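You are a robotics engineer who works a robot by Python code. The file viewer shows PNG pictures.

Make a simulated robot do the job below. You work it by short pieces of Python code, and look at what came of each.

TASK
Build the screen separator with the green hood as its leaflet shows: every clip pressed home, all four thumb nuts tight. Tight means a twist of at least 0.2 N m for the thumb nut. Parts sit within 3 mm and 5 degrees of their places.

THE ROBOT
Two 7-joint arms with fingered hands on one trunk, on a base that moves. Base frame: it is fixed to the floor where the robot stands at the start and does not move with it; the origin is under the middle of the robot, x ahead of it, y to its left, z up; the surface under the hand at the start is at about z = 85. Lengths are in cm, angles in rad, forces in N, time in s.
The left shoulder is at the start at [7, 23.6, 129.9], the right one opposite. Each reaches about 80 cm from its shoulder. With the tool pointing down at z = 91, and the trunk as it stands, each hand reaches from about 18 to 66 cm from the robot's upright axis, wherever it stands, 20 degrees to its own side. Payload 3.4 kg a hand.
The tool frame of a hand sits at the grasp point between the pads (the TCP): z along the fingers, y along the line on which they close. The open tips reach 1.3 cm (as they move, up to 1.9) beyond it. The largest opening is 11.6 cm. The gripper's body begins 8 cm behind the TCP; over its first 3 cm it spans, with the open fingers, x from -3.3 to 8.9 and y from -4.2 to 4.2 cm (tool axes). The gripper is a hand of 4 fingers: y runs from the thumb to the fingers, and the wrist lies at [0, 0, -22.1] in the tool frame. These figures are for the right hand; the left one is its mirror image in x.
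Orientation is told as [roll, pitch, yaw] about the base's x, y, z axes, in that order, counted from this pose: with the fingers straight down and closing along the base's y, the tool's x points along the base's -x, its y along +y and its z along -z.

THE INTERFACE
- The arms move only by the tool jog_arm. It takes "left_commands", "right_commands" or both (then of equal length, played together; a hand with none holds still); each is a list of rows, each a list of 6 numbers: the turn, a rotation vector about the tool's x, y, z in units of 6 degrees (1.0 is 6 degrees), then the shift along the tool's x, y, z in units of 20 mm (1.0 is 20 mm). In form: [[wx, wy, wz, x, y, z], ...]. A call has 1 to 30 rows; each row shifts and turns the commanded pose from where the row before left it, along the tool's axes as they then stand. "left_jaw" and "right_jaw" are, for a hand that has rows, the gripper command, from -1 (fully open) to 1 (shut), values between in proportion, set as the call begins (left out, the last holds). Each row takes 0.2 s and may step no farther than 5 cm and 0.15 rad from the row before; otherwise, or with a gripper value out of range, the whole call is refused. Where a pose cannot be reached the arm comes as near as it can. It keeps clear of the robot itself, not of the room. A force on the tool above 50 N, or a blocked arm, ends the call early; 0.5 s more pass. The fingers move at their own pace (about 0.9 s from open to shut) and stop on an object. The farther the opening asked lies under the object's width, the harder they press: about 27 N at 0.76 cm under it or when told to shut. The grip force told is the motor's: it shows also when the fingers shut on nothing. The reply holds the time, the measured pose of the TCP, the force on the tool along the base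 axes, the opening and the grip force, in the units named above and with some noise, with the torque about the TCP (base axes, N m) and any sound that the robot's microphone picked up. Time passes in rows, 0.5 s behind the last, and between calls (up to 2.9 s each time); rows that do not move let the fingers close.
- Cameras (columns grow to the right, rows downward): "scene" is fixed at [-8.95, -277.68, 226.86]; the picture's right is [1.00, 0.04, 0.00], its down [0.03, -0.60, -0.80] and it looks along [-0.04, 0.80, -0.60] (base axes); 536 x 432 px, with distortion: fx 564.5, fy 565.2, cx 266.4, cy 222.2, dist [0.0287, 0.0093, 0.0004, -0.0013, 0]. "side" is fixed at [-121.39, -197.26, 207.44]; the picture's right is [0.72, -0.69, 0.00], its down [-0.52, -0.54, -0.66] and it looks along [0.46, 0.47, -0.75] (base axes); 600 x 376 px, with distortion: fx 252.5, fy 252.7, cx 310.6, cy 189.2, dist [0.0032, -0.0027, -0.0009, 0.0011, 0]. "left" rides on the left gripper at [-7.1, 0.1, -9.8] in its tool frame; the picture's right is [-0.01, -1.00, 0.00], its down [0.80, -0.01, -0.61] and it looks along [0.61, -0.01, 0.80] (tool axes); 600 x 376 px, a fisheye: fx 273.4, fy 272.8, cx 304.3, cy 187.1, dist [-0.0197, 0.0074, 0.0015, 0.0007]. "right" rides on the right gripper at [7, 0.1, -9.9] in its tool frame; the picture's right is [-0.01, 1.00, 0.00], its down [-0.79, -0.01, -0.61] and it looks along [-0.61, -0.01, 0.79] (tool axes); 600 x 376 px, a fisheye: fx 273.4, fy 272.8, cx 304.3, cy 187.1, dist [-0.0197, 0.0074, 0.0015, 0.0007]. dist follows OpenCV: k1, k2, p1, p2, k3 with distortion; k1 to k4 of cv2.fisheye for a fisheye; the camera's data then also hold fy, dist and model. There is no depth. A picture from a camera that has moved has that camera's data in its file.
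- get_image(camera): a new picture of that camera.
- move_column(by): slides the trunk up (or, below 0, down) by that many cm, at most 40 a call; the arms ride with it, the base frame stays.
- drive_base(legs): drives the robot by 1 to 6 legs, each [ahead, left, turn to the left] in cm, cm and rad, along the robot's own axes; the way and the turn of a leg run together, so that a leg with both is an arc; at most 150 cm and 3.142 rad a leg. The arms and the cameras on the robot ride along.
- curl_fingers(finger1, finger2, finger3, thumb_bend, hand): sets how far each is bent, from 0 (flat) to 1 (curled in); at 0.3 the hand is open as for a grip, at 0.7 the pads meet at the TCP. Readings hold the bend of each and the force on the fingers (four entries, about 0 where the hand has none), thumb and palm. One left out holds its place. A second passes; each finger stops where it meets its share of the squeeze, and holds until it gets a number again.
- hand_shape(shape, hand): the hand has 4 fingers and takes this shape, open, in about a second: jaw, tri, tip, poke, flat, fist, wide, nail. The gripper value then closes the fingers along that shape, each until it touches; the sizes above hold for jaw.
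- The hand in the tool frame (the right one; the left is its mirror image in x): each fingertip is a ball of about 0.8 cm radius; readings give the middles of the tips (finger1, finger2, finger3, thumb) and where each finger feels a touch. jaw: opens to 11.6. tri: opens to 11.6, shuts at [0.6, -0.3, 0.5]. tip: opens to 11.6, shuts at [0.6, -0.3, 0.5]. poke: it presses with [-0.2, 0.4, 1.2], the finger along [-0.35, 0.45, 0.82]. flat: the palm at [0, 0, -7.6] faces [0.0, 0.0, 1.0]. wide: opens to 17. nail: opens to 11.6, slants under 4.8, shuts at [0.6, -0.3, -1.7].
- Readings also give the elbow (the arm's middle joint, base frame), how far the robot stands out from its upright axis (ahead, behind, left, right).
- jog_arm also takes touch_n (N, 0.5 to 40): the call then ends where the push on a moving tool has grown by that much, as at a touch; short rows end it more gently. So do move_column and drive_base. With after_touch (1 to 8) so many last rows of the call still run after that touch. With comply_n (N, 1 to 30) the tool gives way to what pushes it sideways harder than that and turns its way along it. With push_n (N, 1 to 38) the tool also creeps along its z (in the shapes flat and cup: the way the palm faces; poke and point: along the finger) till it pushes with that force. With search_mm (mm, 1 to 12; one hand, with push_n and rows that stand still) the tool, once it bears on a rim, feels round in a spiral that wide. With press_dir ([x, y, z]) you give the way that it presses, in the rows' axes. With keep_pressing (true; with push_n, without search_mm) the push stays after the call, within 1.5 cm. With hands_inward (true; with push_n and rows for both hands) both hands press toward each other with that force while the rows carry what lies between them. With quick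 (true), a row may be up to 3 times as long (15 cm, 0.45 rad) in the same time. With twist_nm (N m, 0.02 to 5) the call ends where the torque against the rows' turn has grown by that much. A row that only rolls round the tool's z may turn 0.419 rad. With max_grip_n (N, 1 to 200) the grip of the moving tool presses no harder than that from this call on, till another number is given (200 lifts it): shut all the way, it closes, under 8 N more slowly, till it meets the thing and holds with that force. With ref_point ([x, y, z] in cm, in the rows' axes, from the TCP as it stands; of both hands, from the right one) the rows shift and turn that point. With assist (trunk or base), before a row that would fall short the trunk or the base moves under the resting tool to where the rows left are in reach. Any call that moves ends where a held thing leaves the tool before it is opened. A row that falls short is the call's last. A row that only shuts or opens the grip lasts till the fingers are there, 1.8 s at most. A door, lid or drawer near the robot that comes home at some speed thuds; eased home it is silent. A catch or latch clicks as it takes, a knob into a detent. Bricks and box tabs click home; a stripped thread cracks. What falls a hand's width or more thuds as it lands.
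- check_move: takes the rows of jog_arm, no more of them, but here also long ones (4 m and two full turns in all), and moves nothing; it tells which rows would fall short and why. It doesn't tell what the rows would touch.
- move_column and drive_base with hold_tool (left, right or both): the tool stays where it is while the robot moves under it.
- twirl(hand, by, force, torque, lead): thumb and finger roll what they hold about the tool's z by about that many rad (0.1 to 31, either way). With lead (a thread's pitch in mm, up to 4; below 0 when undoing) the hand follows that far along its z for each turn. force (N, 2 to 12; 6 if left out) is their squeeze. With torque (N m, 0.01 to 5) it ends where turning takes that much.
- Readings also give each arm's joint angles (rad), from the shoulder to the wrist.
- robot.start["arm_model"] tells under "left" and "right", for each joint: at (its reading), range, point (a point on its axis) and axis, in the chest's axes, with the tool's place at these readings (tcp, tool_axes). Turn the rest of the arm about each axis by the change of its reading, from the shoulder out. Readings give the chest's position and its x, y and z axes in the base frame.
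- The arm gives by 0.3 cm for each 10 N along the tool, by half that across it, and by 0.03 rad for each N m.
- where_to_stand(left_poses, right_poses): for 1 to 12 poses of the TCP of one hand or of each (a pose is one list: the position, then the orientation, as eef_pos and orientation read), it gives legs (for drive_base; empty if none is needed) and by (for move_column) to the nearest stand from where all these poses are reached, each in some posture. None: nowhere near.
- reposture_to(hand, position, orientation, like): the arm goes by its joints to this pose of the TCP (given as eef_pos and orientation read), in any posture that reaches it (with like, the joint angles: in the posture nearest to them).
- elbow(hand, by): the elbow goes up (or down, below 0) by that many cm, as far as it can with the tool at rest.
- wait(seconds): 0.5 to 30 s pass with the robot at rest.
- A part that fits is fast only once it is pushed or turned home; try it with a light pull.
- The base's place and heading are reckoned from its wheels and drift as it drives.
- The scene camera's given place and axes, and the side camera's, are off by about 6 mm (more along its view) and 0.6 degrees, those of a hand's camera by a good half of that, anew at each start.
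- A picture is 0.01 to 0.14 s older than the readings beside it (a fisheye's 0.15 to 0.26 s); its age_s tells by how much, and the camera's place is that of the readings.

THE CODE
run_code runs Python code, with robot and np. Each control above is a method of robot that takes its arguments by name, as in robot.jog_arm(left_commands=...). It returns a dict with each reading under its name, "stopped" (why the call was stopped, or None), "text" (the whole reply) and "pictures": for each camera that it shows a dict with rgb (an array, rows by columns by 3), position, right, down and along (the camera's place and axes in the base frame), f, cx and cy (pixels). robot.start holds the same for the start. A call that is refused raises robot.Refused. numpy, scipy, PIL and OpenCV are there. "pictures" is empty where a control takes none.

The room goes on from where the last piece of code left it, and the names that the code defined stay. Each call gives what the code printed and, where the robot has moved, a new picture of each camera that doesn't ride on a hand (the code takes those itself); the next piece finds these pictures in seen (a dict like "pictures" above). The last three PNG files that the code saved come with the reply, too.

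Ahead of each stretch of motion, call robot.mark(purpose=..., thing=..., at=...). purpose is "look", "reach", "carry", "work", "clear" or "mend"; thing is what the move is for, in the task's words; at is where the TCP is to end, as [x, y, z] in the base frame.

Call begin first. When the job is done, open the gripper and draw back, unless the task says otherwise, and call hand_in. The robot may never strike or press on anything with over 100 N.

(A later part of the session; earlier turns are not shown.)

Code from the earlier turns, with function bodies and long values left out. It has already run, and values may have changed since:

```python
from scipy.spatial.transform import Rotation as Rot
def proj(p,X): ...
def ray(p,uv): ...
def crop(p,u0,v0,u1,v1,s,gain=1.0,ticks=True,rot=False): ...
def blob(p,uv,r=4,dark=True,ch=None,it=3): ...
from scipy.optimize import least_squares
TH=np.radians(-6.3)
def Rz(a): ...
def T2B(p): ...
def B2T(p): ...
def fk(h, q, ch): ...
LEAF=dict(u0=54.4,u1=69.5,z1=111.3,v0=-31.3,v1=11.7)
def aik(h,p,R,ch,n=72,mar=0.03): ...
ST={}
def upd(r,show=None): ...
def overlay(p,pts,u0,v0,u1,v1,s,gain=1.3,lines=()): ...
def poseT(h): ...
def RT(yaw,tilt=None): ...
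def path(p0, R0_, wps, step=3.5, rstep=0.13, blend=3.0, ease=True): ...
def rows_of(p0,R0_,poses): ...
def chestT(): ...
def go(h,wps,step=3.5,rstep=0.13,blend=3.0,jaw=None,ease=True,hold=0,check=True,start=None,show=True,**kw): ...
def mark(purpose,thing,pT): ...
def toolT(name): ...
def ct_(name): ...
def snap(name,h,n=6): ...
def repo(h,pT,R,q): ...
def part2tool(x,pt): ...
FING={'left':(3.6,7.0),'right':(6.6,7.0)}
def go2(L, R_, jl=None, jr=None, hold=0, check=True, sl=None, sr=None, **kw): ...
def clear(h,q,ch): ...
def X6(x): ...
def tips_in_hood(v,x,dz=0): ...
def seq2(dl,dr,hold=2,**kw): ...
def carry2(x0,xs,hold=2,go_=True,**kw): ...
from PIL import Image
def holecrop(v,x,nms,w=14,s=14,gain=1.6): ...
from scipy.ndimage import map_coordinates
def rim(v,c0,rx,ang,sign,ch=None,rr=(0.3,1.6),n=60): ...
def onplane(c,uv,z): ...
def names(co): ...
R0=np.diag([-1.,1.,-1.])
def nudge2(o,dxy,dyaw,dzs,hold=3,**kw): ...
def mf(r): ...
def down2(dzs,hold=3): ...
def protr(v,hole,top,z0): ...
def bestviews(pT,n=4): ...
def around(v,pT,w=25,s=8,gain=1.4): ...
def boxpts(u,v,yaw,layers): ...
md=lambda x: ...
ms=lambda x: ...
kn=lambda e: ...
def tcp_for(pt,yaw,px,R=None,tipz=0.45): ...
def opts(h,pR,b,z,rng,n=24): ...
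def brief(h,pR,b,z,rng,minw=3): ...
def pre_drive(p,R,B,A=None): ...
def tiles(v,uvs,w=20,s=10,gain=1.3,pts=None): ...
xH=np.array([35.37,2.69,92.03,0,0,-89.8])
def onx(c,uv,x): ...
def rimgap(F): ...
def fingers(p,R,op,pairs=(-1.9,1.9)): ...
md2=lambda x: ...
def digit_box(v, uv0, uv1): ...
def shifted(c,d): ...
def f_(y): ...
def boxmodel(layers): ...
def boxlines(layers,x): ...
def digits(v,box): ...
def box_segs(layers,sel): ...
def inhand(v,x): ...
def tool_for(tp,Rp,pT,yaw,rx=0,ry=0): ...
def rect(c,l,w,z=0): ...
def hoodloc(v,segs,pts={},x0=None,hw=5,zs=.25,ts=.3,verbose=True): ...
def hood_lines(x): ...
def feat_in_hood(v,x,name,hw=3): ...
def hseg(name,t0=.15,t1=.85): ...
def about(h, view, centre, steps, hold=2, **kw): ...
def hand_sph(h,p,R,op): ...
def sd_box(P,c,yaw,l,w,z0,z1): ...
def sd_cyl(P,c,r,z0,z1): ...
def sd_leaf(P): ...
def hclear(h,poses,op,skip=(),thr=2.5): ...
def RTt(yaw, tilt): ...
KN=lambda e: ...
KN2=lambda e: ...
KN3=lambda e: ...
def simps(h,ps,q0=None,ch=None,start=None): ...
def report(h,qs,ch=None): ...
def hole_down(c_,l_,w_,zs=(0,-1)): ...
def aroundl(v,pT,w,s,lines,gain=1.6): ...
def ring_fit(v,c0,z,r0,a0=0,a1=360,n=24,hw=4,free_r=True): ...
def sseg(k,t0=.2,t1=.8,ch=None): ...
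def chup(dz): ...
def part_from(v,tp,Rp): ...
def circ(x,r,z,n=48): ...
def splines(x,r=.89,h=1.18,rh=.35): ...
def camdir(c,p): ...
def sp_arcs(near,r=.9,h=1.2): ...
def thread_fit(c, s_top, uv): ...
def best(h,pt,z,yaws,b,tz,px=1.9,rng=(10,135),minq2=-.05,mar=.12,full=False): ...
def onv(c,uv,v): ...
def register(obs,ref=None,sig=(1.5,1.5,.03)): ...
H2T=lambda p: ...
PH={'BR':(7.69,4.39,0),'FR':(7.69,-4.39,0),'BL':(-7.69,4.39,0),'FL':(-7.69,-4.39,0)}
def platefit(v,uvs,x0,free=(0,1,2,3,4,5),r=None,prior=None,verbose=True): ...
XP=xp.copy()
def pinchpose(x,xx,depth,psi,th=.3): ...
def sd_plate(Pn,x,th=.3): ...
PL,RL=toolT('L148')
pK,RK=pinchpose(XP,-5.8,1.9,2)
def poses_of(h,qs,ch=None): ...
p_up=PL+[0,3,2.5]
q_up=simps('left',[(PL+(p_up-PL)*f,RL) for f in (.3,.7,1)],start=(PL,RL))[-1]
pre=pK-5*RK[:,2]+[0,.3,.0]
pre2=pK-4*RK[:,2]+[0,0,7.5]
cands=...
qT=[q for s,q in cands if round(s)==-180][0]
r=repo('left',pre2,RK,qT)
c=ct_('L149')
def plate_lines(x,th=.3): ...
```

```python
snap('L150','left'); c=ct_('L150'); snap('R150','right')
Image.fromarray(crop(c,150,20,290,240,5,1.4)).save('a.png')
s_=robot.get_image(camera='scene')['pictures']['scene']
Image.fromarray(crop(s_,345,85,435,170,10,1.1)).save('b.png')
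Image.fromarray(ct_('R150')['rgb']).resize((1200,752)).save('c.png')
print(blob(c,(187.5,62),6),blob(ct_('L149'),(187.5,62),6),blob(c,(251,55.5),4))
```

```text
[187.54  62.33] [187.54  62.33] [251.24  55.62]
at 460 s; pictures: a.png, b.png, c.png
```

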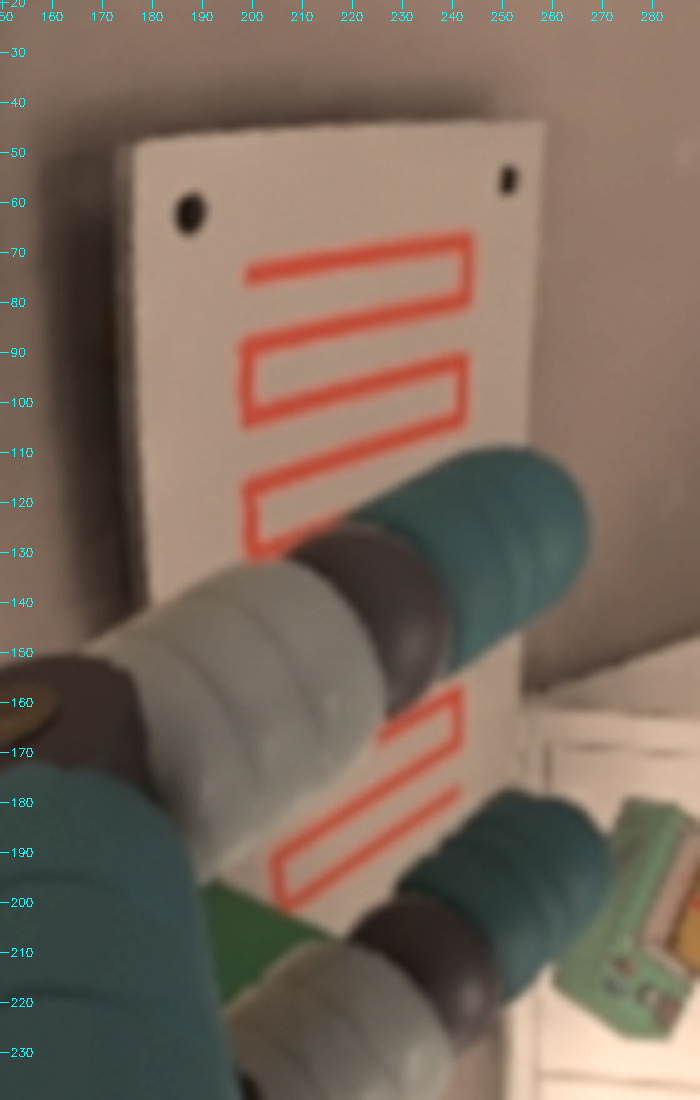

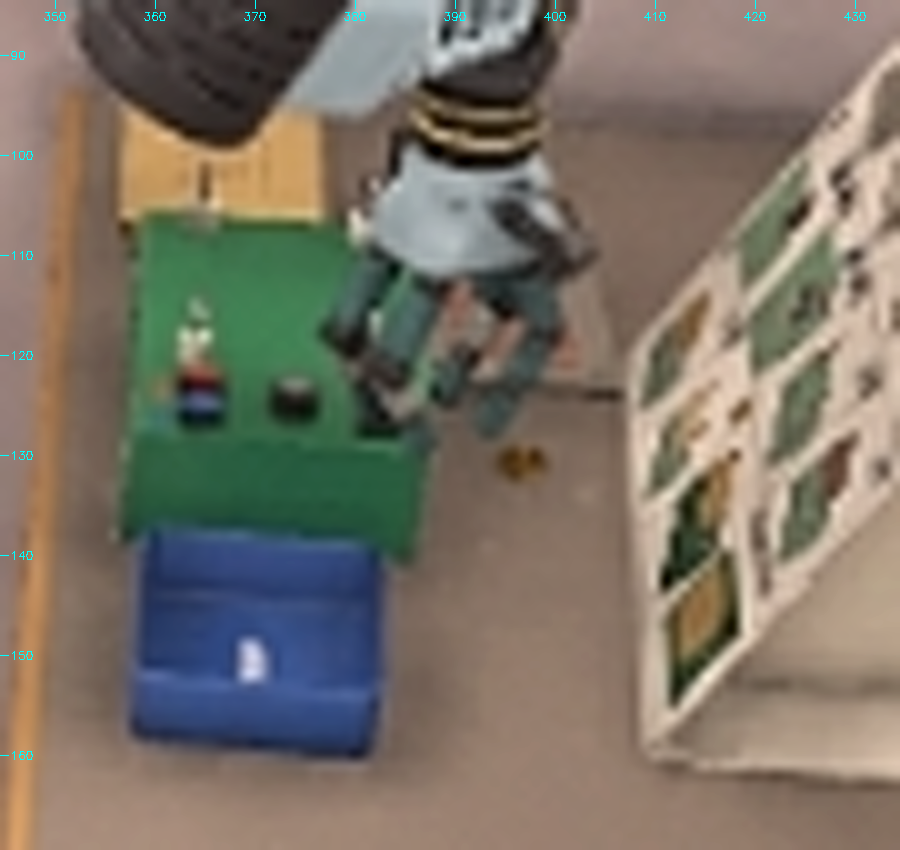

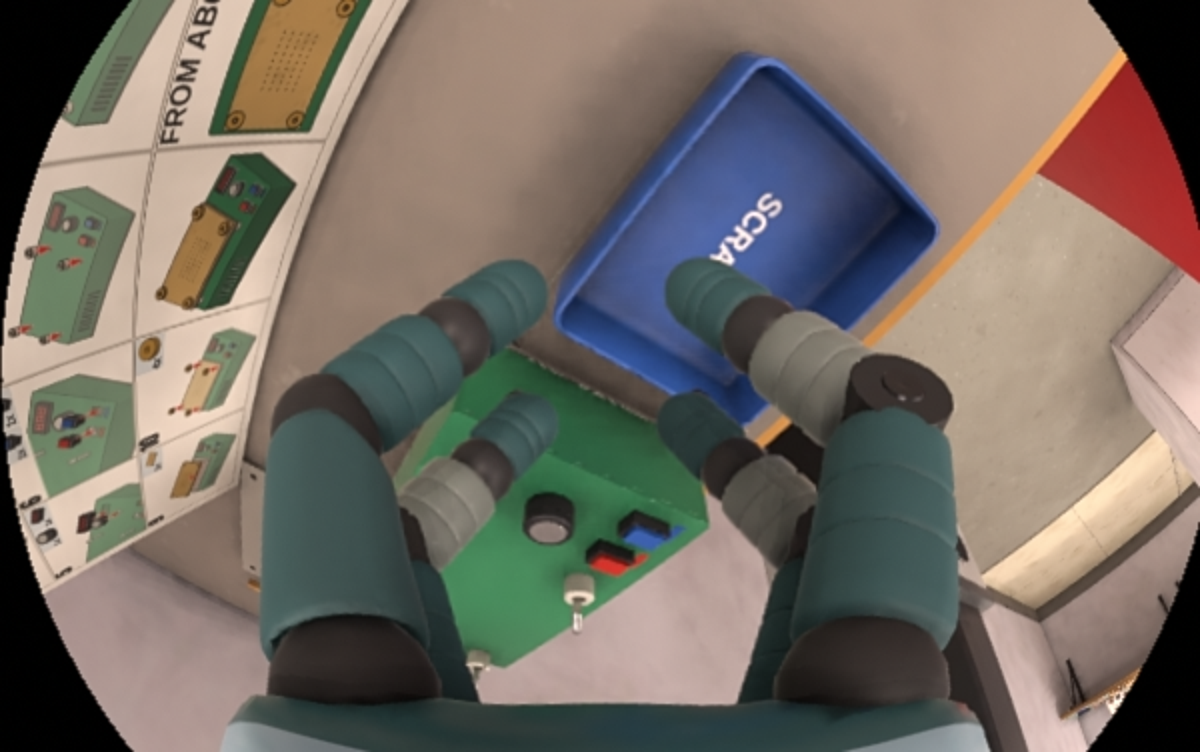

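```python
x4=platefit('L144',{'BR':(191,57),'FR':(412,57),'BL':(241,283),'FL':(362,284)},[49.7,24,86.24,0,0,-91.4],free=(0,1,2,5),r={'BR':11,'FR':11})
c4=ct_('L144'); R4,t4=X6(x4)
loc=lambda uv:(R4.T@(onplane(c4,uv,x4[2])-t4)).round(2)
for uv in ((224,82.5),(380,83),(377,111.5),(228,112),(230,138),(372,139),(369,164),(234,164),(254,266),(255,274.5),(347,275.5),(351,265),(352,253),(162.5,32),(442.5,33)): print(uv,loc(uv))
```

```text
L144 plate [49.68, 24.01, 86.24, 0.0, 0.0, -91.4] res [-0.07, -0.12, -0.01, 0.08, 0.23, -0.01, -0.12, 0.03] {'BR': [191.0, 57.2], 'FR': [412.5, 57.4], 'BL': [241.2, 283.4], 'FL': [362.1, 283.9]}
(224, 82.5) [6.47 3.1  0.  ]
(380, 83) [ 6.47 -3.14  0.  ]
(377, 111.5) [ 5.2  -3.16  0.  ]
(228, 112) [5.16 3.07 0.  ]
(230, 138) [3.91 3.14 0.  ]
(372, 139) [ 3.88 -3.11  0.  ]
(369, 164) [ 2.57 -3.15  0.  ]
(234, 164) [2.54 3.14 0.  ]
(254, 266) [-5.39  3.13  0.  ]
(255, 274.5) [-6.41  3.2   0.  ]
(347, 275.5) [-6.47 -3.12  0.  ]
(351, 265) [-5.23 -3.23  0.  ]
(352, 253) [-3.95 -3.13  0.  ]
(162.5, 32) [8.95 5.53 0.  ]
(442.5, 33) [ 8.94 -5.58  0.  ]
at 460 s; pictures: none, as the robot has not moved
```

```python
def ptfit(v,pairs,x0,free=(0,1,2,3,4,5)):
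    cc=ct_(v); x=np.array(x0,float); free=list(free)
    def res(y):
        z=x.copy(); z[free]=y; return np.concatenate([(proj(cc,part2tool(z,[*p_,0][:3]))-uv)*w for p_,uv,w in pairs])
    so=least_squares(res,x[free],loss='soft_l1'); x[free]=so.x; print(v,x.round(2).tolist(),'res',so.fun.round(1).tolist()); return x
prs=[((-7.69,-4.39),(187.54,62.33),2),((-7.69,4.39),(251.24,55.62),2),((-6.48,-3.13),(198.8,74.8),1),((-6.48,3.13),(243.2,67.3),1),((-5.18,3.13),(242.8,80),1),((-5.18,-3.13),(199,89),1),((-3.89,-3.13),(199,103.5),1),((-3.89,3.13),(242.3,92),1),((-2.59,3.13),(242,103),1),((-2.59,-3.13),(199.7,117.3),1),((3.89,3.13),(241.3,158.5),1),((5.18,3.13),(241.3,168.3),1),((5.18,-3.13),(204.8,191.5),1),((6.48,-3.13),(206.2,200.8),1),((6.48,3.13),(241.7,177.7),1)]
xp=ptfit('L150',prs,[48,17,86,0,0,-80])
for k,p_ in dict(BR=(9,5.58),FR=(9,-5.58),BL=(-9,5.58),FL=(-9,-5.58)).items(): print(k,part2tool(xp,[*p_,-.3]).round(2))
c8=ct_('L148')
print('sticks in L148',[onplane(c8,uv,85.85).round(2) for uv in ((226,250),(296,251),(214,196.5),(221,196.5))])
cr=ct_('R150'); print([onplane(cr,uv,85.85).round(1) for uv in ((125,292),)])
print('leaf corner',onplane(c,(255,160),85.5),onplane(c,(319,137),85.4))
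Image.fromarray(overlay(c,{k:part2tool(xp,PH[k]) for k in PH},100,0,400,300,3,gain=1.2,lines=plate_lines(xp)+hood_lines(xH)[:1])).save('a.png')
Image.fromarray(overlay(cr,{k:part2tool(xp,PH[k]) for k in PH},90,200,170,320,8,gain=1.2,lines=plate_lines(xp))).save('b.png')
```

```text
L150 [47.89, 16.47, 86.33, -3.46, 3.11, -83.89] res [0.2, 0.1, 0.0, 0.2, -0.2, -0.2, 0.1, 0.3, -0.0, -0.3, -0.3, 0.1, -0.0, -0.2, 0.0, -0.4, -0.0, 0.4, -0.2, 0.0, 0.1, -0.4, 0.2, -0.3, 0.1, -0.3, -0.1, 1.0, -0.1, -0.0]
BR [54.36  8.16 85.21]
FR [43.29  6.93 85.88]
BL [52.44 26.03 86.19]
FL [41.37 24.8  86.86]
sticks in L148 [array([52.08, 31.4 , 85.85]), array([42.6 , 31.23, 85.85]), array([51.53, 21.85, 85.85]), array([50.7 , 21.85, 85.85])]
[array([51.7, 30.7, 85.8])]
leaf corner [54.56 11.82 85.5 ] [73.32 11.72 85.4 ]
at 460 s; pictures: a.png, b.png
```

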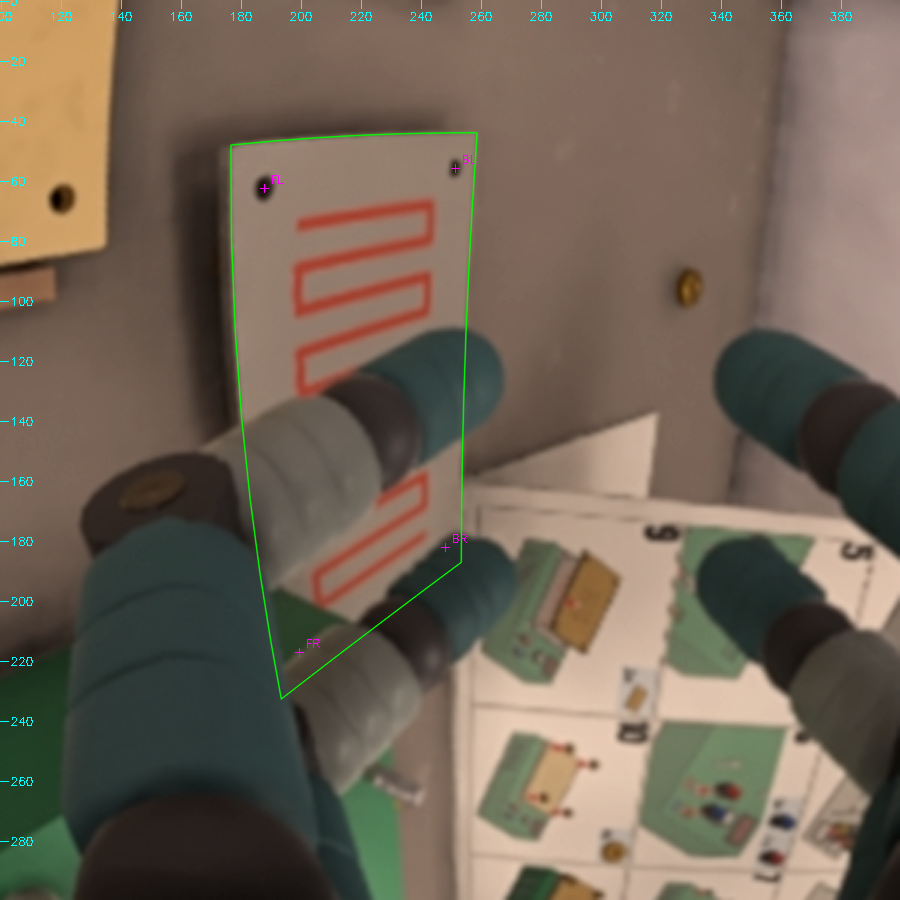

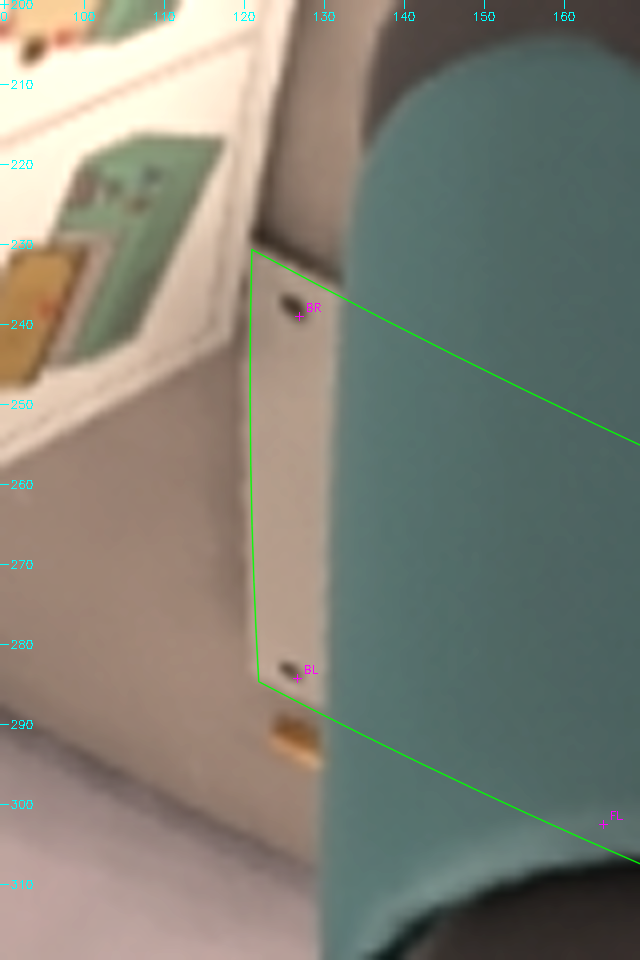

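```python
XP=xp.copy(); LEAF['u1']+=.4
P4,R4_=toolT('L144')
for off in (0,.5,.8,1.2):
    print(off,[proj(c4,P4+R4_@[-7.69+off,s*4.39,.15]).round(0).tolist() for s in (1,-1)])
FING['left']=(7.2,7.6)
RG=RT(XP[5]); pG=part2tool(XP,[-6.1,0,0]); pG[2]=86.5; print(pG)
hov=pG+[0,0,8]
qL=np.array(ST['left_joint angles'])
for s,q in aik('left',T2B(hov),Rz(TH)@RG,chestT(),n=36,mar=.08):
    if (s>=160 or s<=-170) and q[0]<1 and q[5]<0:
        qs=[qL+(q-qL)*t for t in np.linspace(0,1,21)]; ps=poses_of('left',qs)
        print(round(s),q.round(2).tolist(),hclear('left',ps,3,thr=4),'minz',round(min(p[2] for p,_ in ps),1),'wall',min(clear('left',q_,chestT())['wallL'] for q_ in qs))
        pE=np.array([47.3,32.5,87.5]); Lp=path(hov,RG,[(pG,RG),(pE,RT(-90))],step=2); ql=simps('left',Lp,q0=q,start=(hov,RG)); report('left',ql)
```

```text
0 [[185.0, -3.0], [422.0, -2.0]]
0.5 [[186.0, 9.0], [421.0, 10.0]]
0.8 [[187.0, 16.0], [420.0, 18.0]]
1.2 [[187.0, 26.0], [419.0, 27.0]]
[47.24 22.52 86.5 ]
-180 [0.09, 0.01, 0.14, 1.74, 0.0, -1.83, -0.03] {} minz 92.9 wall (4.9, 'tip')
left [0.12, 0.19, 0.26, 1.4, 0.16, -1.57, -0.28] sw 169 {'wallL': (6.0, 'hand'), 'leaf': (8.9, 'tip')} margin 0.21 j6 minq2 0.01 minq4 1.40
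-170 [0.11, -0.12, 0.24, 1.74, -0.15, -1.82, -0.16] {} minz 93.4 wall (3.5, 'tip')
left [0.16, 0.08, 0.38, 1.4, 0.02, -1.58, -0.38] sw 179 {'wallL': (6.0, 'hand'), 'leaf': (8.9, 'tip')} margin 0.22 j6 minq2 -0.12 minq4 1.40
170 [0.08, 0.15, 0.03, 1.74, 0.15, -1.82, 0.1] {} minz 92.3 wall (6.4, 'tip')
left [0.1, 0.31, 0.13, 1.4, 0.29, -1.54, -0.17] sw 159 {'wallL': (6.0, 'hand'), 'leaf': (8.9, 'tip')} margin 0.22 j6 minq2 0.14 minq4 1.40
at 460 s; pictures: none, as the robot has not moved
```

```python
qT=[q for s,q in aik('left',T2B(hov),Rz(TH)@RG,chestT(),n=36,mar=.08) if round(s)==-180 and q[0]<1 and q[5]<0][0]
mark('mend','heater plate',pG)
r=repo('left',hov,RG,qT); print(r['stopped'])
snap('L151','left'); c=ct_('L151')
Image.fromarray(overlay(c,{k:part2tool(XP,PH[k]) for k in PH},0,0,600,376,2,gain=1.2,lines=plate_lines(XP)+hood_lines(xH)[:1])).save('a.png')
```

```text
left t 462.6 T [47.26 22.49 94.54] rpyT [  0.     0.29 -83.69] F [0.  0.  0.4] M [-0.02 -0.01  0.02] open 3.02 gf 0.1 ff [0.0, 0.1, 0.1, 0.0, 0.0, 0.0]
    q [ 0.07  0.01  0.14  1.76 -0.01 -1.84 -0.03] sw -180 elbT [ 17.33  18.22 111.82] {'leaf': (9.7, 'tip'), 'wallL': (15.9, 'hand'), 'wallB': (34.7, 'tip'), 'stud': (8.4, 'tip')} chestT [  5.67  -6.   138.45] hd -0.2
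     ['stops so far: 1']
None
at 463 s; pictures: scene, side, a.png
```

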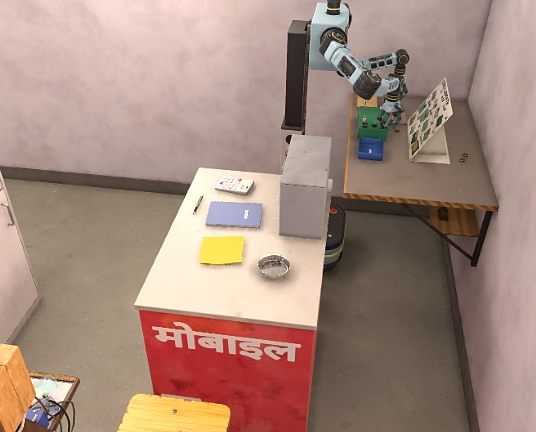

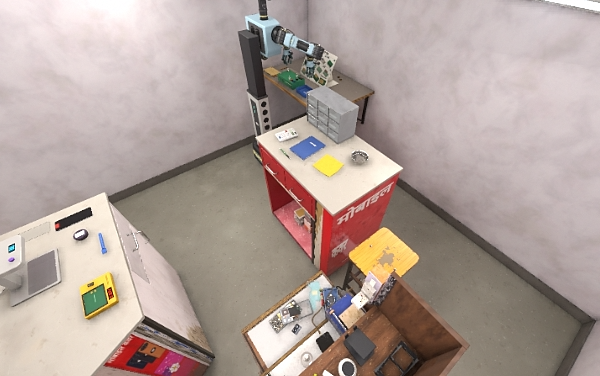

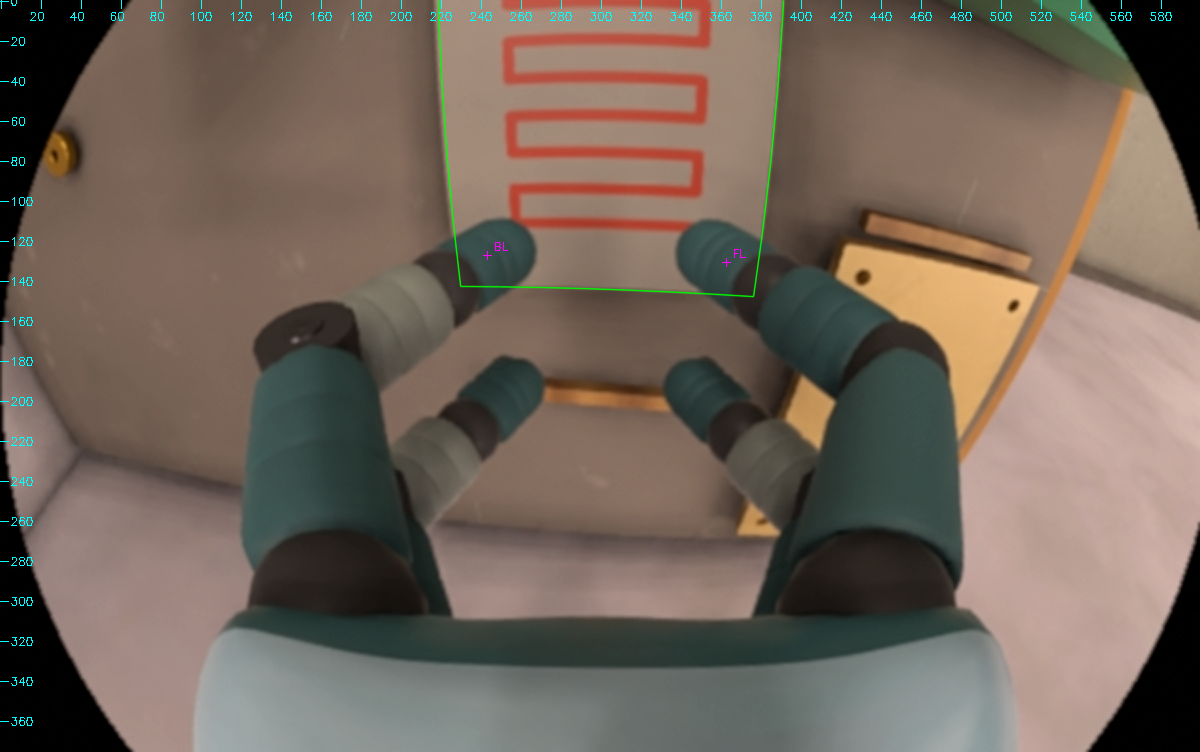

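```python
P,R=toolT('L151')
Lp=[(np.r_[pG[:2],z_],RG) for z_ in (94.2,93.4,92.3,91,89.8,88.7,87.9,87.3,86.9,86.6,86.4,86.25,86.1,85.95)]
r=go2(Lp,None,jl=1-2*12.5/17,hold=1,sl=(P,R),touch_n=3); print(r['stopped'], ST['left_fingertips'])
snap('L152','left'); c=ct_('L152'); P,R=toolT('L152'); print(P)
Image.fromarray(overlay(c,{k:part2tool(XP,PH[k]) for k in PH},0,0,600,376,2,gain=1.2,lines=plate_lines(XP))).save('a.png')
```

```text
left t 467.1 T [47.18 22.53 86.03] rpyT [ -0.11  -0.29 -83.86] F [-0.61 -0.78  0.3 ] M [-0.01 -0.    0.01] open 12.51 gf 0.1 ff [0.3, 0.4, 0.5, 0.0, 0.0, 0.1]
    q [ 0.07  0.01  0.15  1.49  0.01 -1.56 -0.04] sw -180 elbT [ 16.97  18.54 111.69] {'leaf': (8.5, 'cam'), 'wallL': (15.9, 'hand'), 'wallB': (34.6, 'tip'), 'stud': (6.1, 'cam')} chestT [  5.67  -6.02 138.45] hd -0.2
right t 467.1 T [ 42.04 -24.06  99.99] rpyT [ -0.06  -0.11 125.04] F [-0.16  0.48  0.  ] M [-0.03 -0.    0.03] open 2.44 gf 0.1 ff [0.0, 0.1, 0.1, 0.1, 0.0, 0.0]
    q [ 1.14  0.95 -1.65  2.08 -2.01  1.33  0.58] sw 93 elbT [ 28.55 -49.97 130.67] {'leaf': (10.8, 'tip'), 'wallL': (60.4, 'knuckle'), 'wallB': (40.2, 'cam'), 'stud': (14.6, 'tip')} chestT [  5.67  -6.02 138.45] hd -0.2
     ['left_touch: [-, [1.84, 7.12, 1.04], [1.85, -7.11, 1.02], -]', "left joints allow a turn about the tool's z of: [3.665, -0.873]", 'stops so far: 1']
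None [[-1.9, 7.1, 0.09], [1.9, 7.07, 0.21], [1.87, -7.13, 0.17], [-1.86, -7.18, 0.25]]
[47.24 22.52 86.02]
at 467 s; pictures: scene, side, a.png
```

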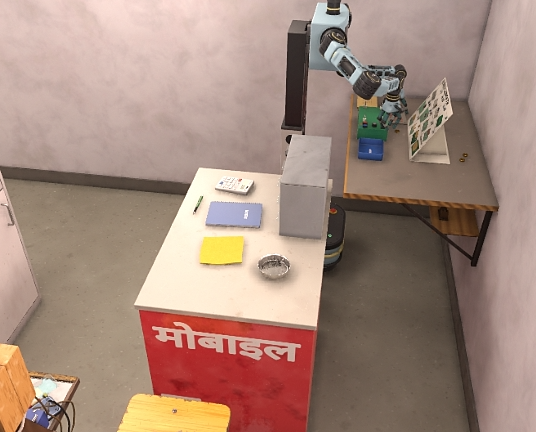

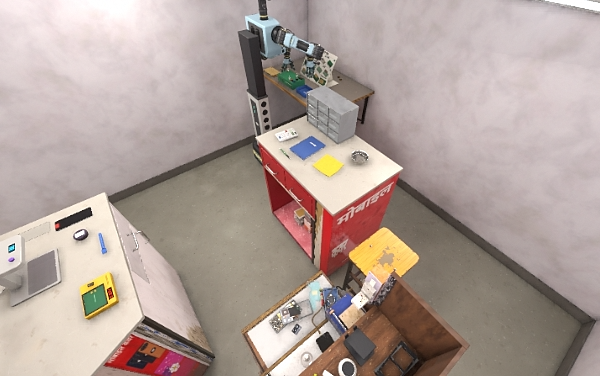

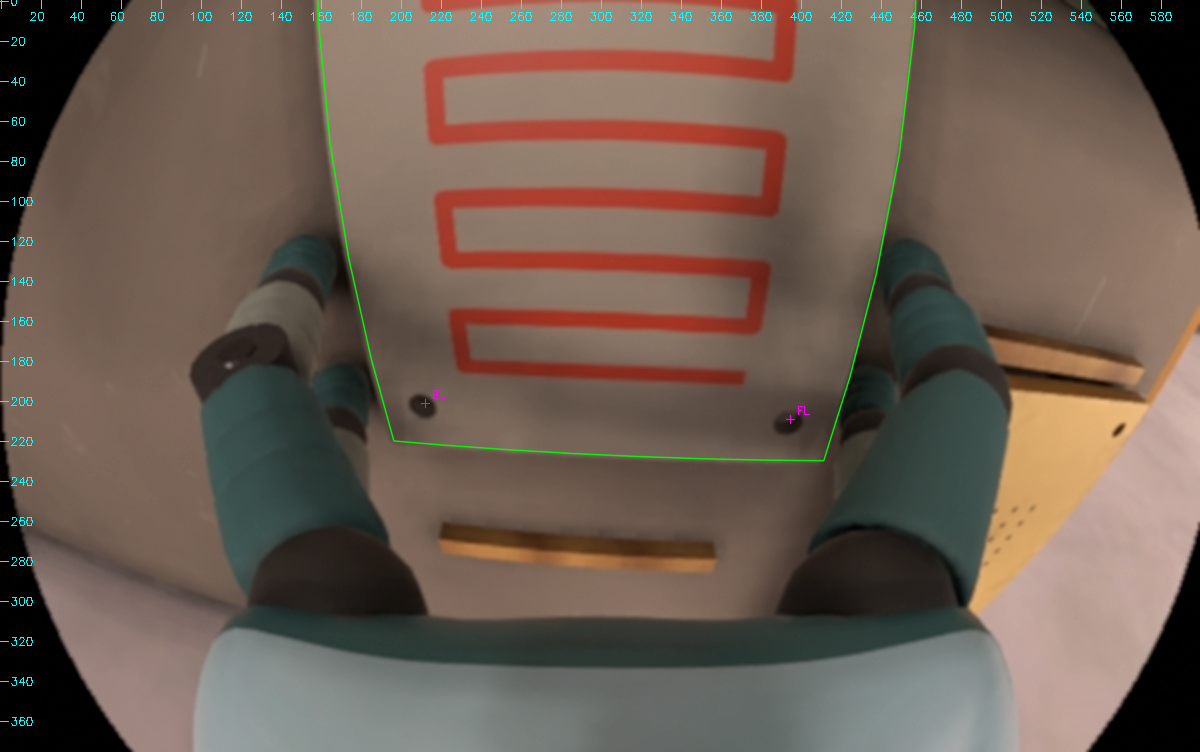

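```python
r=upd(robot.jog_arm(left_commands=[[0,0,0,0,0,-.03],[0,0,0,0,0,-.03]]+[[0]*6]*2,left_jaw=1-2*10.1/17,max_grip_n=27),'left'); print(ST['left_fingertips'])
def trace_pts(v,x,lines,verbose=False):
    # fit the plate's pose to the red lines' middles and the holes
    cc=ct_(v); g=cc['rgb'].astype(float); red=g[...,0]-g[...,1]; x=np.array(x,float)
    for it in range(3):
        obs=[]
        for xl in lines:
            for yl in (-2.3,-1.2,0,1.2,2.3):
                a,b=proj(cc,part2tool(x,[xl-.55,yl,0])),proj(cc,part2tool(x,[xl+.55,yl,0])); t=np.linspace(0,1,41); pp=a+(b-a)*t[:,None]
                if pp[:,1].min()<1: continue
                w=map_coordinates(red,[pp[:,1],pp[:,0]],order=1); w=np.clip(w-(w.min()+.5*(w.max()-w.min())),0,None)
                if w.max()>12: obs.append(('l',xl,(pp*w[:,None]).sum(0)/w.sum()))
        for i,xl in enumerate(np.arange(-5,5)*1.296+.648):
            yl=3.13*(1 if i%2==0 else -1); a,b=proj(cc,part2tool(x,[xl,yl-.55,0])),proj(cc,part2tool(x,[xl,yl+.55,0])); t=np.linspace(0,1,41); pp=a+(b-a)*t[:,None]
            if pp[:,1].min()<1: continue
            w=map_coordinates(red,[pp[:,1],pp[:,0]],order=1); w=np.clip(w-(w.min()+.5*(w.max()-w.min())),0,None)
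            if w.max()>12: obs.append(('s',yl,(pp*w[:,None]).sum(0)/w.sum()))
        rays=[ray(cc,o[2]) for o in obs]
        def res(y):
            Rp,tp=X6(y); o_=Rp.T@(cc['position']-tp); out=[]
            for o,r_ in zip(obs,rays):
                d=Rp.T@r_; h_=o_-d*o_[2]/d[2]; out.append((h_[0 if o[0]=='l' else 1]-o[1])*(1 if o[0]=='l' else 2)*20)
            return np.array(out)
        so=least_squares(res,x,loss='soft_l1',f_scale=.3); x=so.x
    P,R=toolT(v); tp,Rp=inhand(v,x)
    print(v,'plate',x.round(2).tolist(),'rms %.2f n%d'%(so.fun.std(),len(obs)),'| z in hand at pairs (B,F):',[[round(float((R.T@(part2tool(x,[xx,yy,0])-P))[2]),2) for yy in (5.58,-5.58)] for xx in (tp[0]+1.9,tp[0]-1.9)])
    return x
LN=np.arange(-5,6)*1.296
xa=trace_pts('L152',XP,LN)
snap('L153','left'); xb=trace_pts('L153',xa,LN)
_=trace_pts('L144',x4,LN); _=trace_pts('L146',[49.82,23.93,88.92,0,-1.3,-91.2],LN)
Image.fromarray(overlay(ct_('L153'),{k:part2tool(xb,PH[k]) for k in PH},0,0,600,376,2,gain=1.2,lines=plate_lines(xb))).save('a.png')
```

```text
left t 468.5 T [47.35 22.48 86.25] rpyT [ -0.11  -0.17 -83.86] F [0.2  0.83 4.7 ] M [ 0.03  0.02 -0.02] open 10.61 gf 16.4 ff [16.8, 17.9, 17.0, 0.0, 17.9, 0.0]
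    q [ 0.07  0.01  0.15  1.49  0.01 -1.56 -0.04] sw -180 elbT [ 17.18  18.21 111.46] {'leaf': (8.6, 'knuckle'), 'wallL': (15.9, 'hand'), 'wallB': (34.7, 'tip'), 'stud': (6.1, 'cam')} chestT [  5.62  -6.03 138.45] hd -0.2
     ['left_mean force: [-0.24, 0.6, 3.92]', 'left_touch: [[-1.95, 5.56, -0.09], [1.97, 5.6, -0.26], [1.95, -5.61, -0.2], [-1.87, -5.61, 0.01]]', 'right_mean force: [0.2, 0.07, -0.19]', "left joints allow a turn about the tool's z of: [3.665, -0.873]", 'stops so far: 1']
[[-1.89, 6.21, 0.41], [1.88, 6.25, 0.5], [1.87, -6.25, 0.47], [-1.88, -6.14, 0.47]]
L152 plate [47.93, 16.54, 86.34, -3.32, 3.14, -84.04] rms 0.11 n36 | z in hand at pairs (B,F): [[-0.22, -0.84], [-0.45, -1.07]]
L153 plate [48.01, 16.43, 86.06, 0.59, 3.26, -83.98] rms 0.12 n36 | z in hand at pairs (B,F): [[-0.14, -0.02], [-0.37, -0.25]]
L144 plate [49.69, 24.02, 86.24, 0.02, 0.08, -91.38] rms 0.16 n65 | z in hand at pairs (B,F): [[0.34, 0.36], [0.35, 0.37]]
L146 plate [49.83, 23.94, 88.86, 0.0, -0.96, -91.22] rms 0.13 n65 | z in hand at pairs (B,F): [[0.44, 0.45], [0.51, 0.52]]
at 469 s; pictures: scene, side, a.png
```

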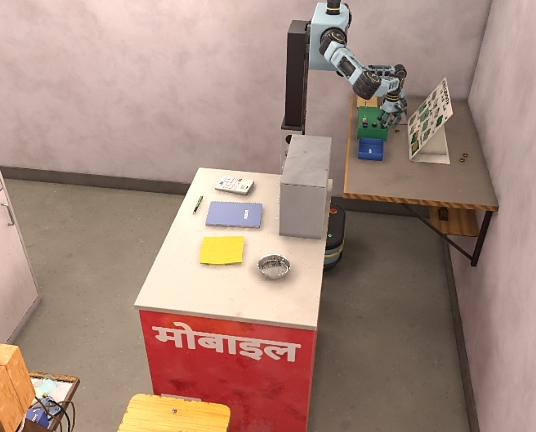

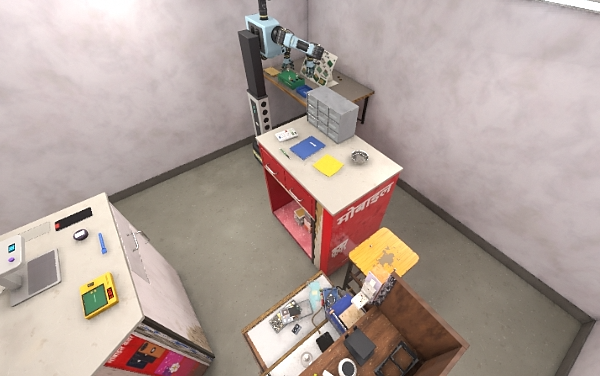

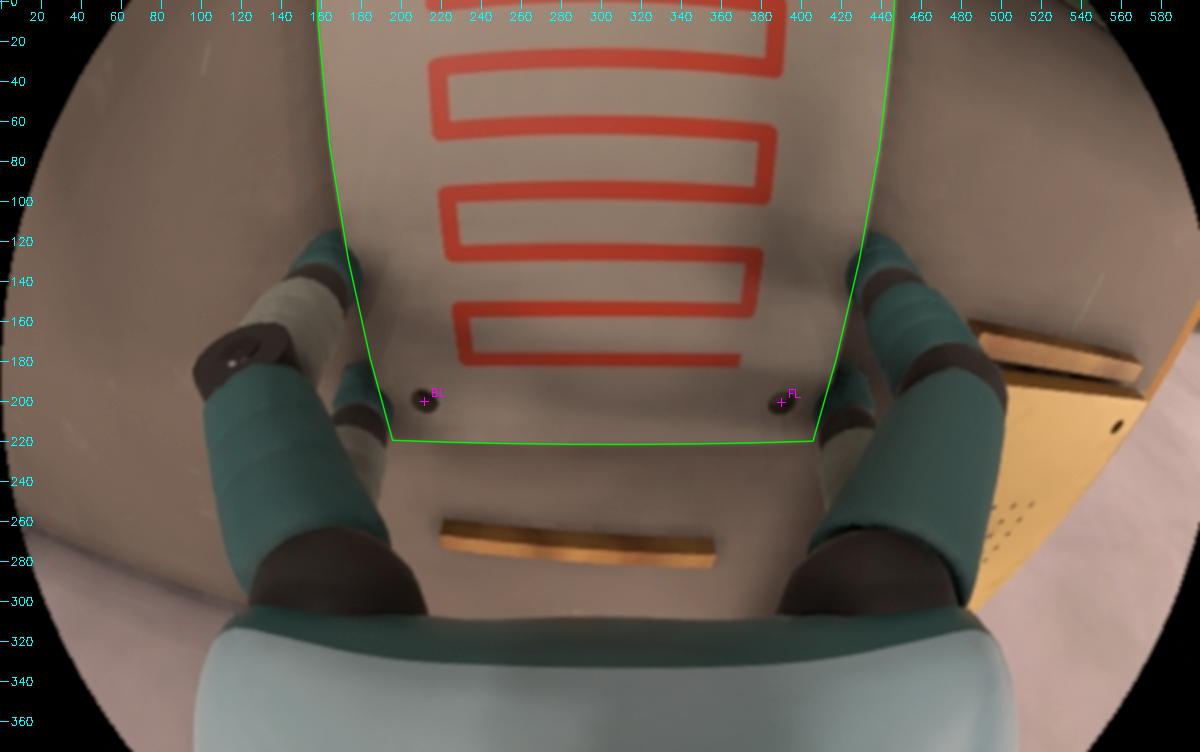

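```python
P,R=toolT('L153'); tpP,RpP=inhand('L153',xb)
p1,R1=tool_for(tpP,RpP,[47.95,16.9,87.3],-84.0,0,-.5)
p2,R2_=tool_for(tpP,RpP,[47.6,22,87.35],-86.5,0,-1)
p3,R3=tool_for(tpP,RpP,[47.3,26.4,87.0],-90,0,-1)
print(p1,p2,p3,Rot.from_matrix(R3@R0.T).as_euler('xyz',degrees=True))
mark('mend','heater plate',p3)
t0=ST['time']
r=go('left',[(p1,R1),(p2,R2_),(p3,R3)],step=2.2,blend=.8,hold=0,start=(P,R))
snap('L154','left'); xc=trace_pts('L154',part_from('L154',tpP,RpP),LN); print(ST['time']-t0,ST['left_fingertips'])
Image.fromarray(overlay(ct_('L154'),{k:part2tool(xc,PH[k]) for k in PH},0,0,600,376,2,gain=1.2,lines=plate_lines(xc))).save('a.png')
```

```text
[47.28 22.88 87.05] [47.19 28.01 87.05] [47.26 32.42 86.7 ] [ -0.66  -4.45 -89.83]
left t 470.2 T [47.27 32.61 86.54] rpyT [ -0.8   -4.53 -89.88] F [-0.17 -0.22 -1.6 ] M [0.09 0.02 0.03] open 10.65 gf 18.7 ff [19.9, 20.9, 19.0, 0.0, 21.7, 0.0]
    q [ 0.14  0.21  0.3   1.34  0.23 -1.57 -0.33] sw 169 elbT [ 18.5   24.06 112.74] {'leaf': (15.4, 'cam'), 'wallL': (4.2, 'wrist'), 'wallB': (34.9, 'tip'), 'stud': (13.7, 'cam')} chestT [  5.71  -5.66 138.46] hd -0.2
     ['left_touch: [[-1.89, 5.75, -0.02], [1.92, 5.67, -0.3], [1.94, -5.51, -0.36], [-1.83, -5.47, 0.15]]', "left joints allow a turn about the tool's z of: [3.142, -3.665]", 'stops so far: 1']
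L154 plate [47.33, 26.49, 86.56, -0.56, 0.6, -89.9] rms 0.15 n36 | z in hand at pairs (B,F): [[0.03, 0.08], [-0.31, -0.26]]
1.6999999999999886 [[-1.89, 6.18, 0.51], [1.88, 6.25, 0.5], [1.93, -6.09, 0.51], [-1.89, -6.03, 0.45]]
at 470 s; pictures: scene, side, a.png
```

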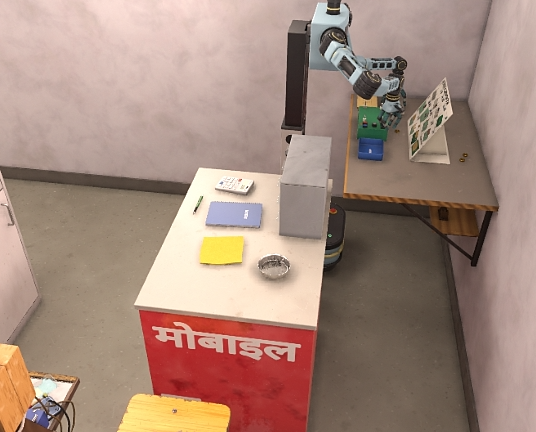

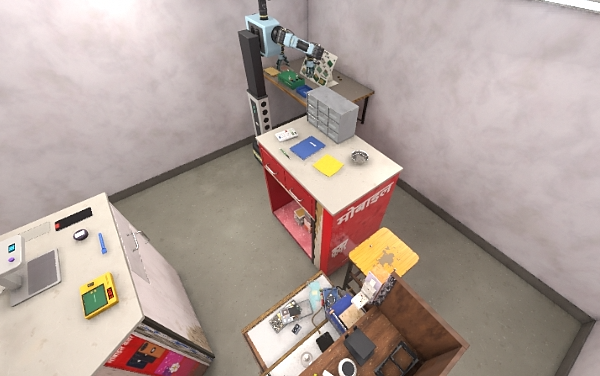

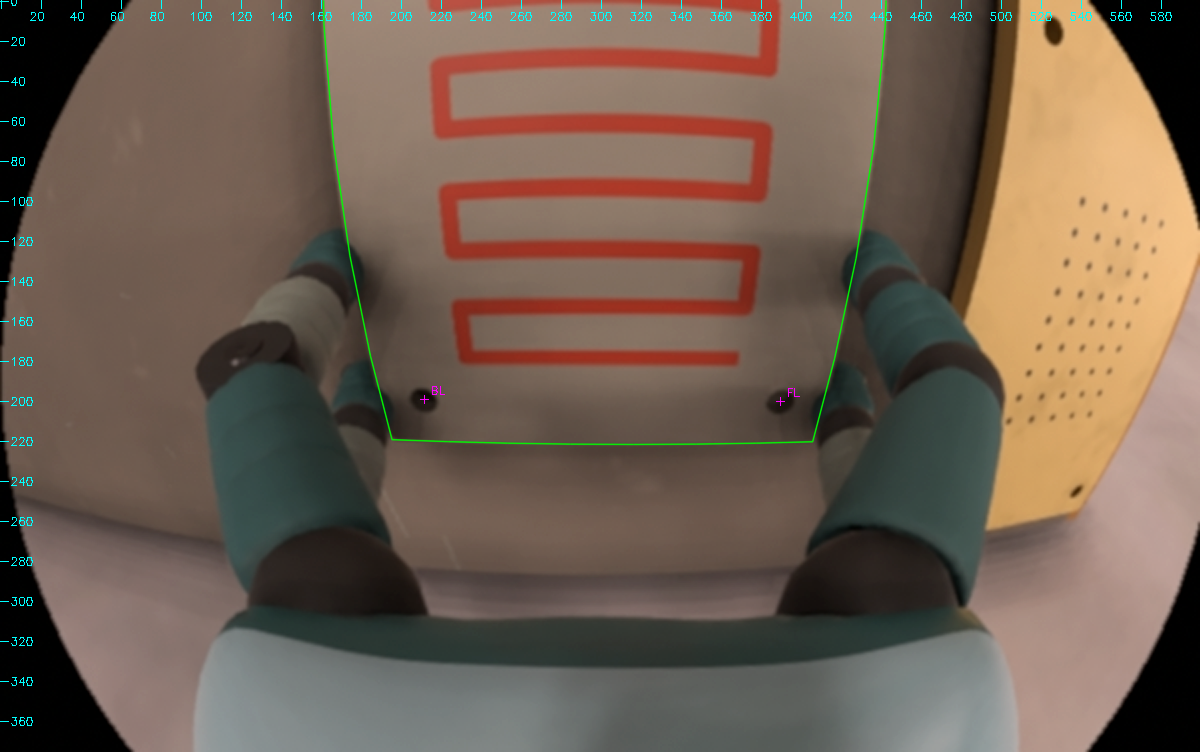

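```python
r=upd(robot.wait(seconds=2.0),'left')
snap('L155','left'); xd_=trace_pts('L155',xc,LN); print(ST['left_fingertips'])
```

```text
left t 472.2 T [47.25 32.6  86.54] rpyT [ -0.8   -4.53 -89.82] F [ 0.14 -0.29 -1.7 ] M [0.13 0.02 0.02] open 10.65 gf 19.2 ff [19.9, 20.8, 19.0, 0.1, 21.7, 0.0]
    q [ 0.14  0.21  0.29  1.34  0.23 -1.57 -0.32] sw 169 elbT [ 18.5   24.06 112.74] {'leaf': (15.4, 'cam'), 'wallL': (4.3, 'wrist'), 'wallB': (34.8, 'tip'), 'stud': (13.7, 'cam')} chestT [  5.69  -5.68 138.46] hd -0.2
     ['left_mean force: [-0.09, 0.12, -1.83]', 'left_touch: [[-1.86, 5.67, 0.01], [1.87, 5.64, -0.24], [1.91, -5.52, -0.32], [-1.93, -5.51, 0.06]]', 'right_mean force: [-0.04, 0.07, 0.0]', 'stops so far: 1']
L155 plate [47.32, 26.47, 86.56, -0.52, 0.64, -89.85] rms 0.14 n36 | z in hand at pairs (B,F): [[0.03, 0.09], [-0.31, -0.25]]
[[-1.89, 6.18, 0.51], [1.88, 6.25, 0.5], [1.93, -6.09, 0.51], [-1.89, -6.03, 0.45]]
at 472 s; pictures: scene, side
```

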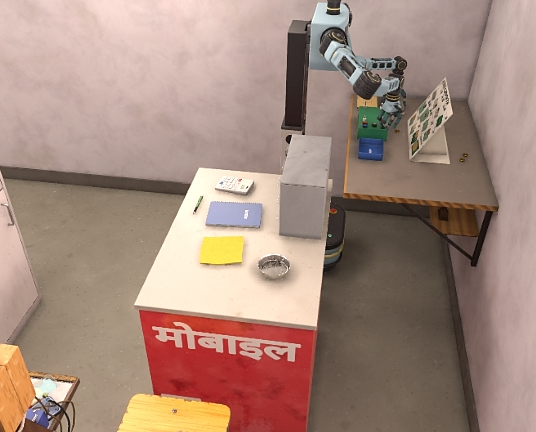

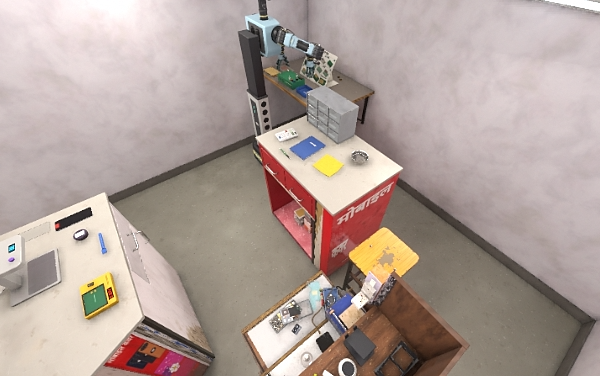

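```python
P,R=toolT('L155')
r=about('left','L155',P+R@[1.9,0,0],[((0,0,-.03),(1.0,0,0)),((0,0,-.03),(1.0,0,0))],hold=0)
P,R=poseT('left'); RG=RT(-89.85); pG=np.array([47.32,26.47-.6,86.0])
Lp=[(P,R),(P+[0,0,.15],R),(P+[0,-1,.4],RTt(-89.85,-1.5)),(np.r_[47.32,29.5,86.9],RG),(np.r_[47.32,27.2,86.8],RG),(pG+[0,0,.5],RG),(pG+[0,0,.2],RG),(pG+[0,0,.02],RG)]
mark('reach','heater plate',pG)
r=go2(Lp,None,jl=1-2*12.4/17,hold=1,sl=(P,R)); print(ST['left_fingertips'])
snap('L156','left'); xe=trace_pts('L156',[47.32,26.47,86.2,0,0,-89.85],LN); print(inhand('L156',xe)[0])
Image.fromarray(overlay(ct_('L156'),{k:part2tool(xe,PH[k]) for k in PH},0,0,600,376,2,gain=1.2,lines=plate_lines(xe))).save('a.png')
```

```text
left t 473.0 T [47.23 32.49 86.47] rpyT [ -0.4   -2.58 -89.76] F [ 0.08  0.21 -0.6 ] M [-0.02 -0.05 -0.02] open 10.65 gf 19.3 ff [20.5, 20.6, 18.6, 0.0, 22.1, 0.0]
    q [ 0.12  0.2   0.28  1.36  0.2  -1.55 -0.3 ] sw 168 elbT [ 18.44  24.09 112.43] {'leaf': (15.1, 'cam'), 'wallL': (4.9, 'wrist'), 'wallB': (34.8, 'tip'), 'stud': (13.3, 'cam')} chestT [  5.66  -5.71 138.46] hd -0.2
     ['left_touch: [[-1.97, 5.73, -0.01], [1.84, 5.67, -0.31], [1.84, -5.52, -0.24], [-1.88, -5.51, 0.04]]', "left joints allow a turn about the tool's z of: [3.142, -3.142]", 'stops so far: 1']
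left t 475.6 T [47.26 25.98 85.95] rpyT [ -0.17   0.06 -90.16] F [ 0.62 -0.13  2.3 ] M [-0.01 -0.04  0.02] open 12.47 gf 0.1 ff [0.5, 0.5, 0.2, 0.0, 0.1, 0.0]
    q [ 0.08  0.1   0.16  1.46  0.08 -1.55 -0.17] sw 174 elbT [ 17.59  20.63 111.89] {'leaf': (10.3, 'cam'), 'wallL': (12.5, 'hand'), 'wallB': (34.9, 'tip'), 'stud': (7.1, 'cam')} chestT [  5.6   -5.97 138.48] hd -0.2
right t 475.6 T [ 41.97 -24.06 100.06] rpyT [ -0.06  -0.11 125.04] F [ 0.98  0.22 -0.8 ] M [ 0.   -0.04 -0.01] open 2.44 gf 0.1 ff [0.0, 0.0, 0.1, 0.1, 0.0, 0.0]
    q [ 1.14  0.95 -1.65  2.08 -2.01  1.33  0.58] sw 93 elbT [ 28.55 -49.97 130.67] {'leaf': (10.8, 'tip'), 'wallL': (60.4, 'knuckle'), 'wallB': (40.3, 'cam'), 'stud': (14.5, 'tip')} chestT [  5.6   -5.97 138.48] hd -0.2
     ['left_touch: [[-1.84, 7.1, 0.9], [1.87, 7.0, 0.99], -, -]', "left joints allow a turn about the tool's z of: [3.491, -1.396]", 'stops so far: 1']
[[-1.85, 7.06, 0.17], [1.86, 7.04, 0.18], [1.94, -6.99, 0.2], [-1.96, -7.08, 0.15]]
L156 plate [47.29, 26.51, 86.23, 0.19, 0.03, -89.85] rms 0.14 n65 | z in hand at pairs (B,F): [[-0.32, -0.24], [-0.31, -0.24]]
[ 0.57  0.03 -0.28]
at 476 s; pictures: scene, side, a.png
```

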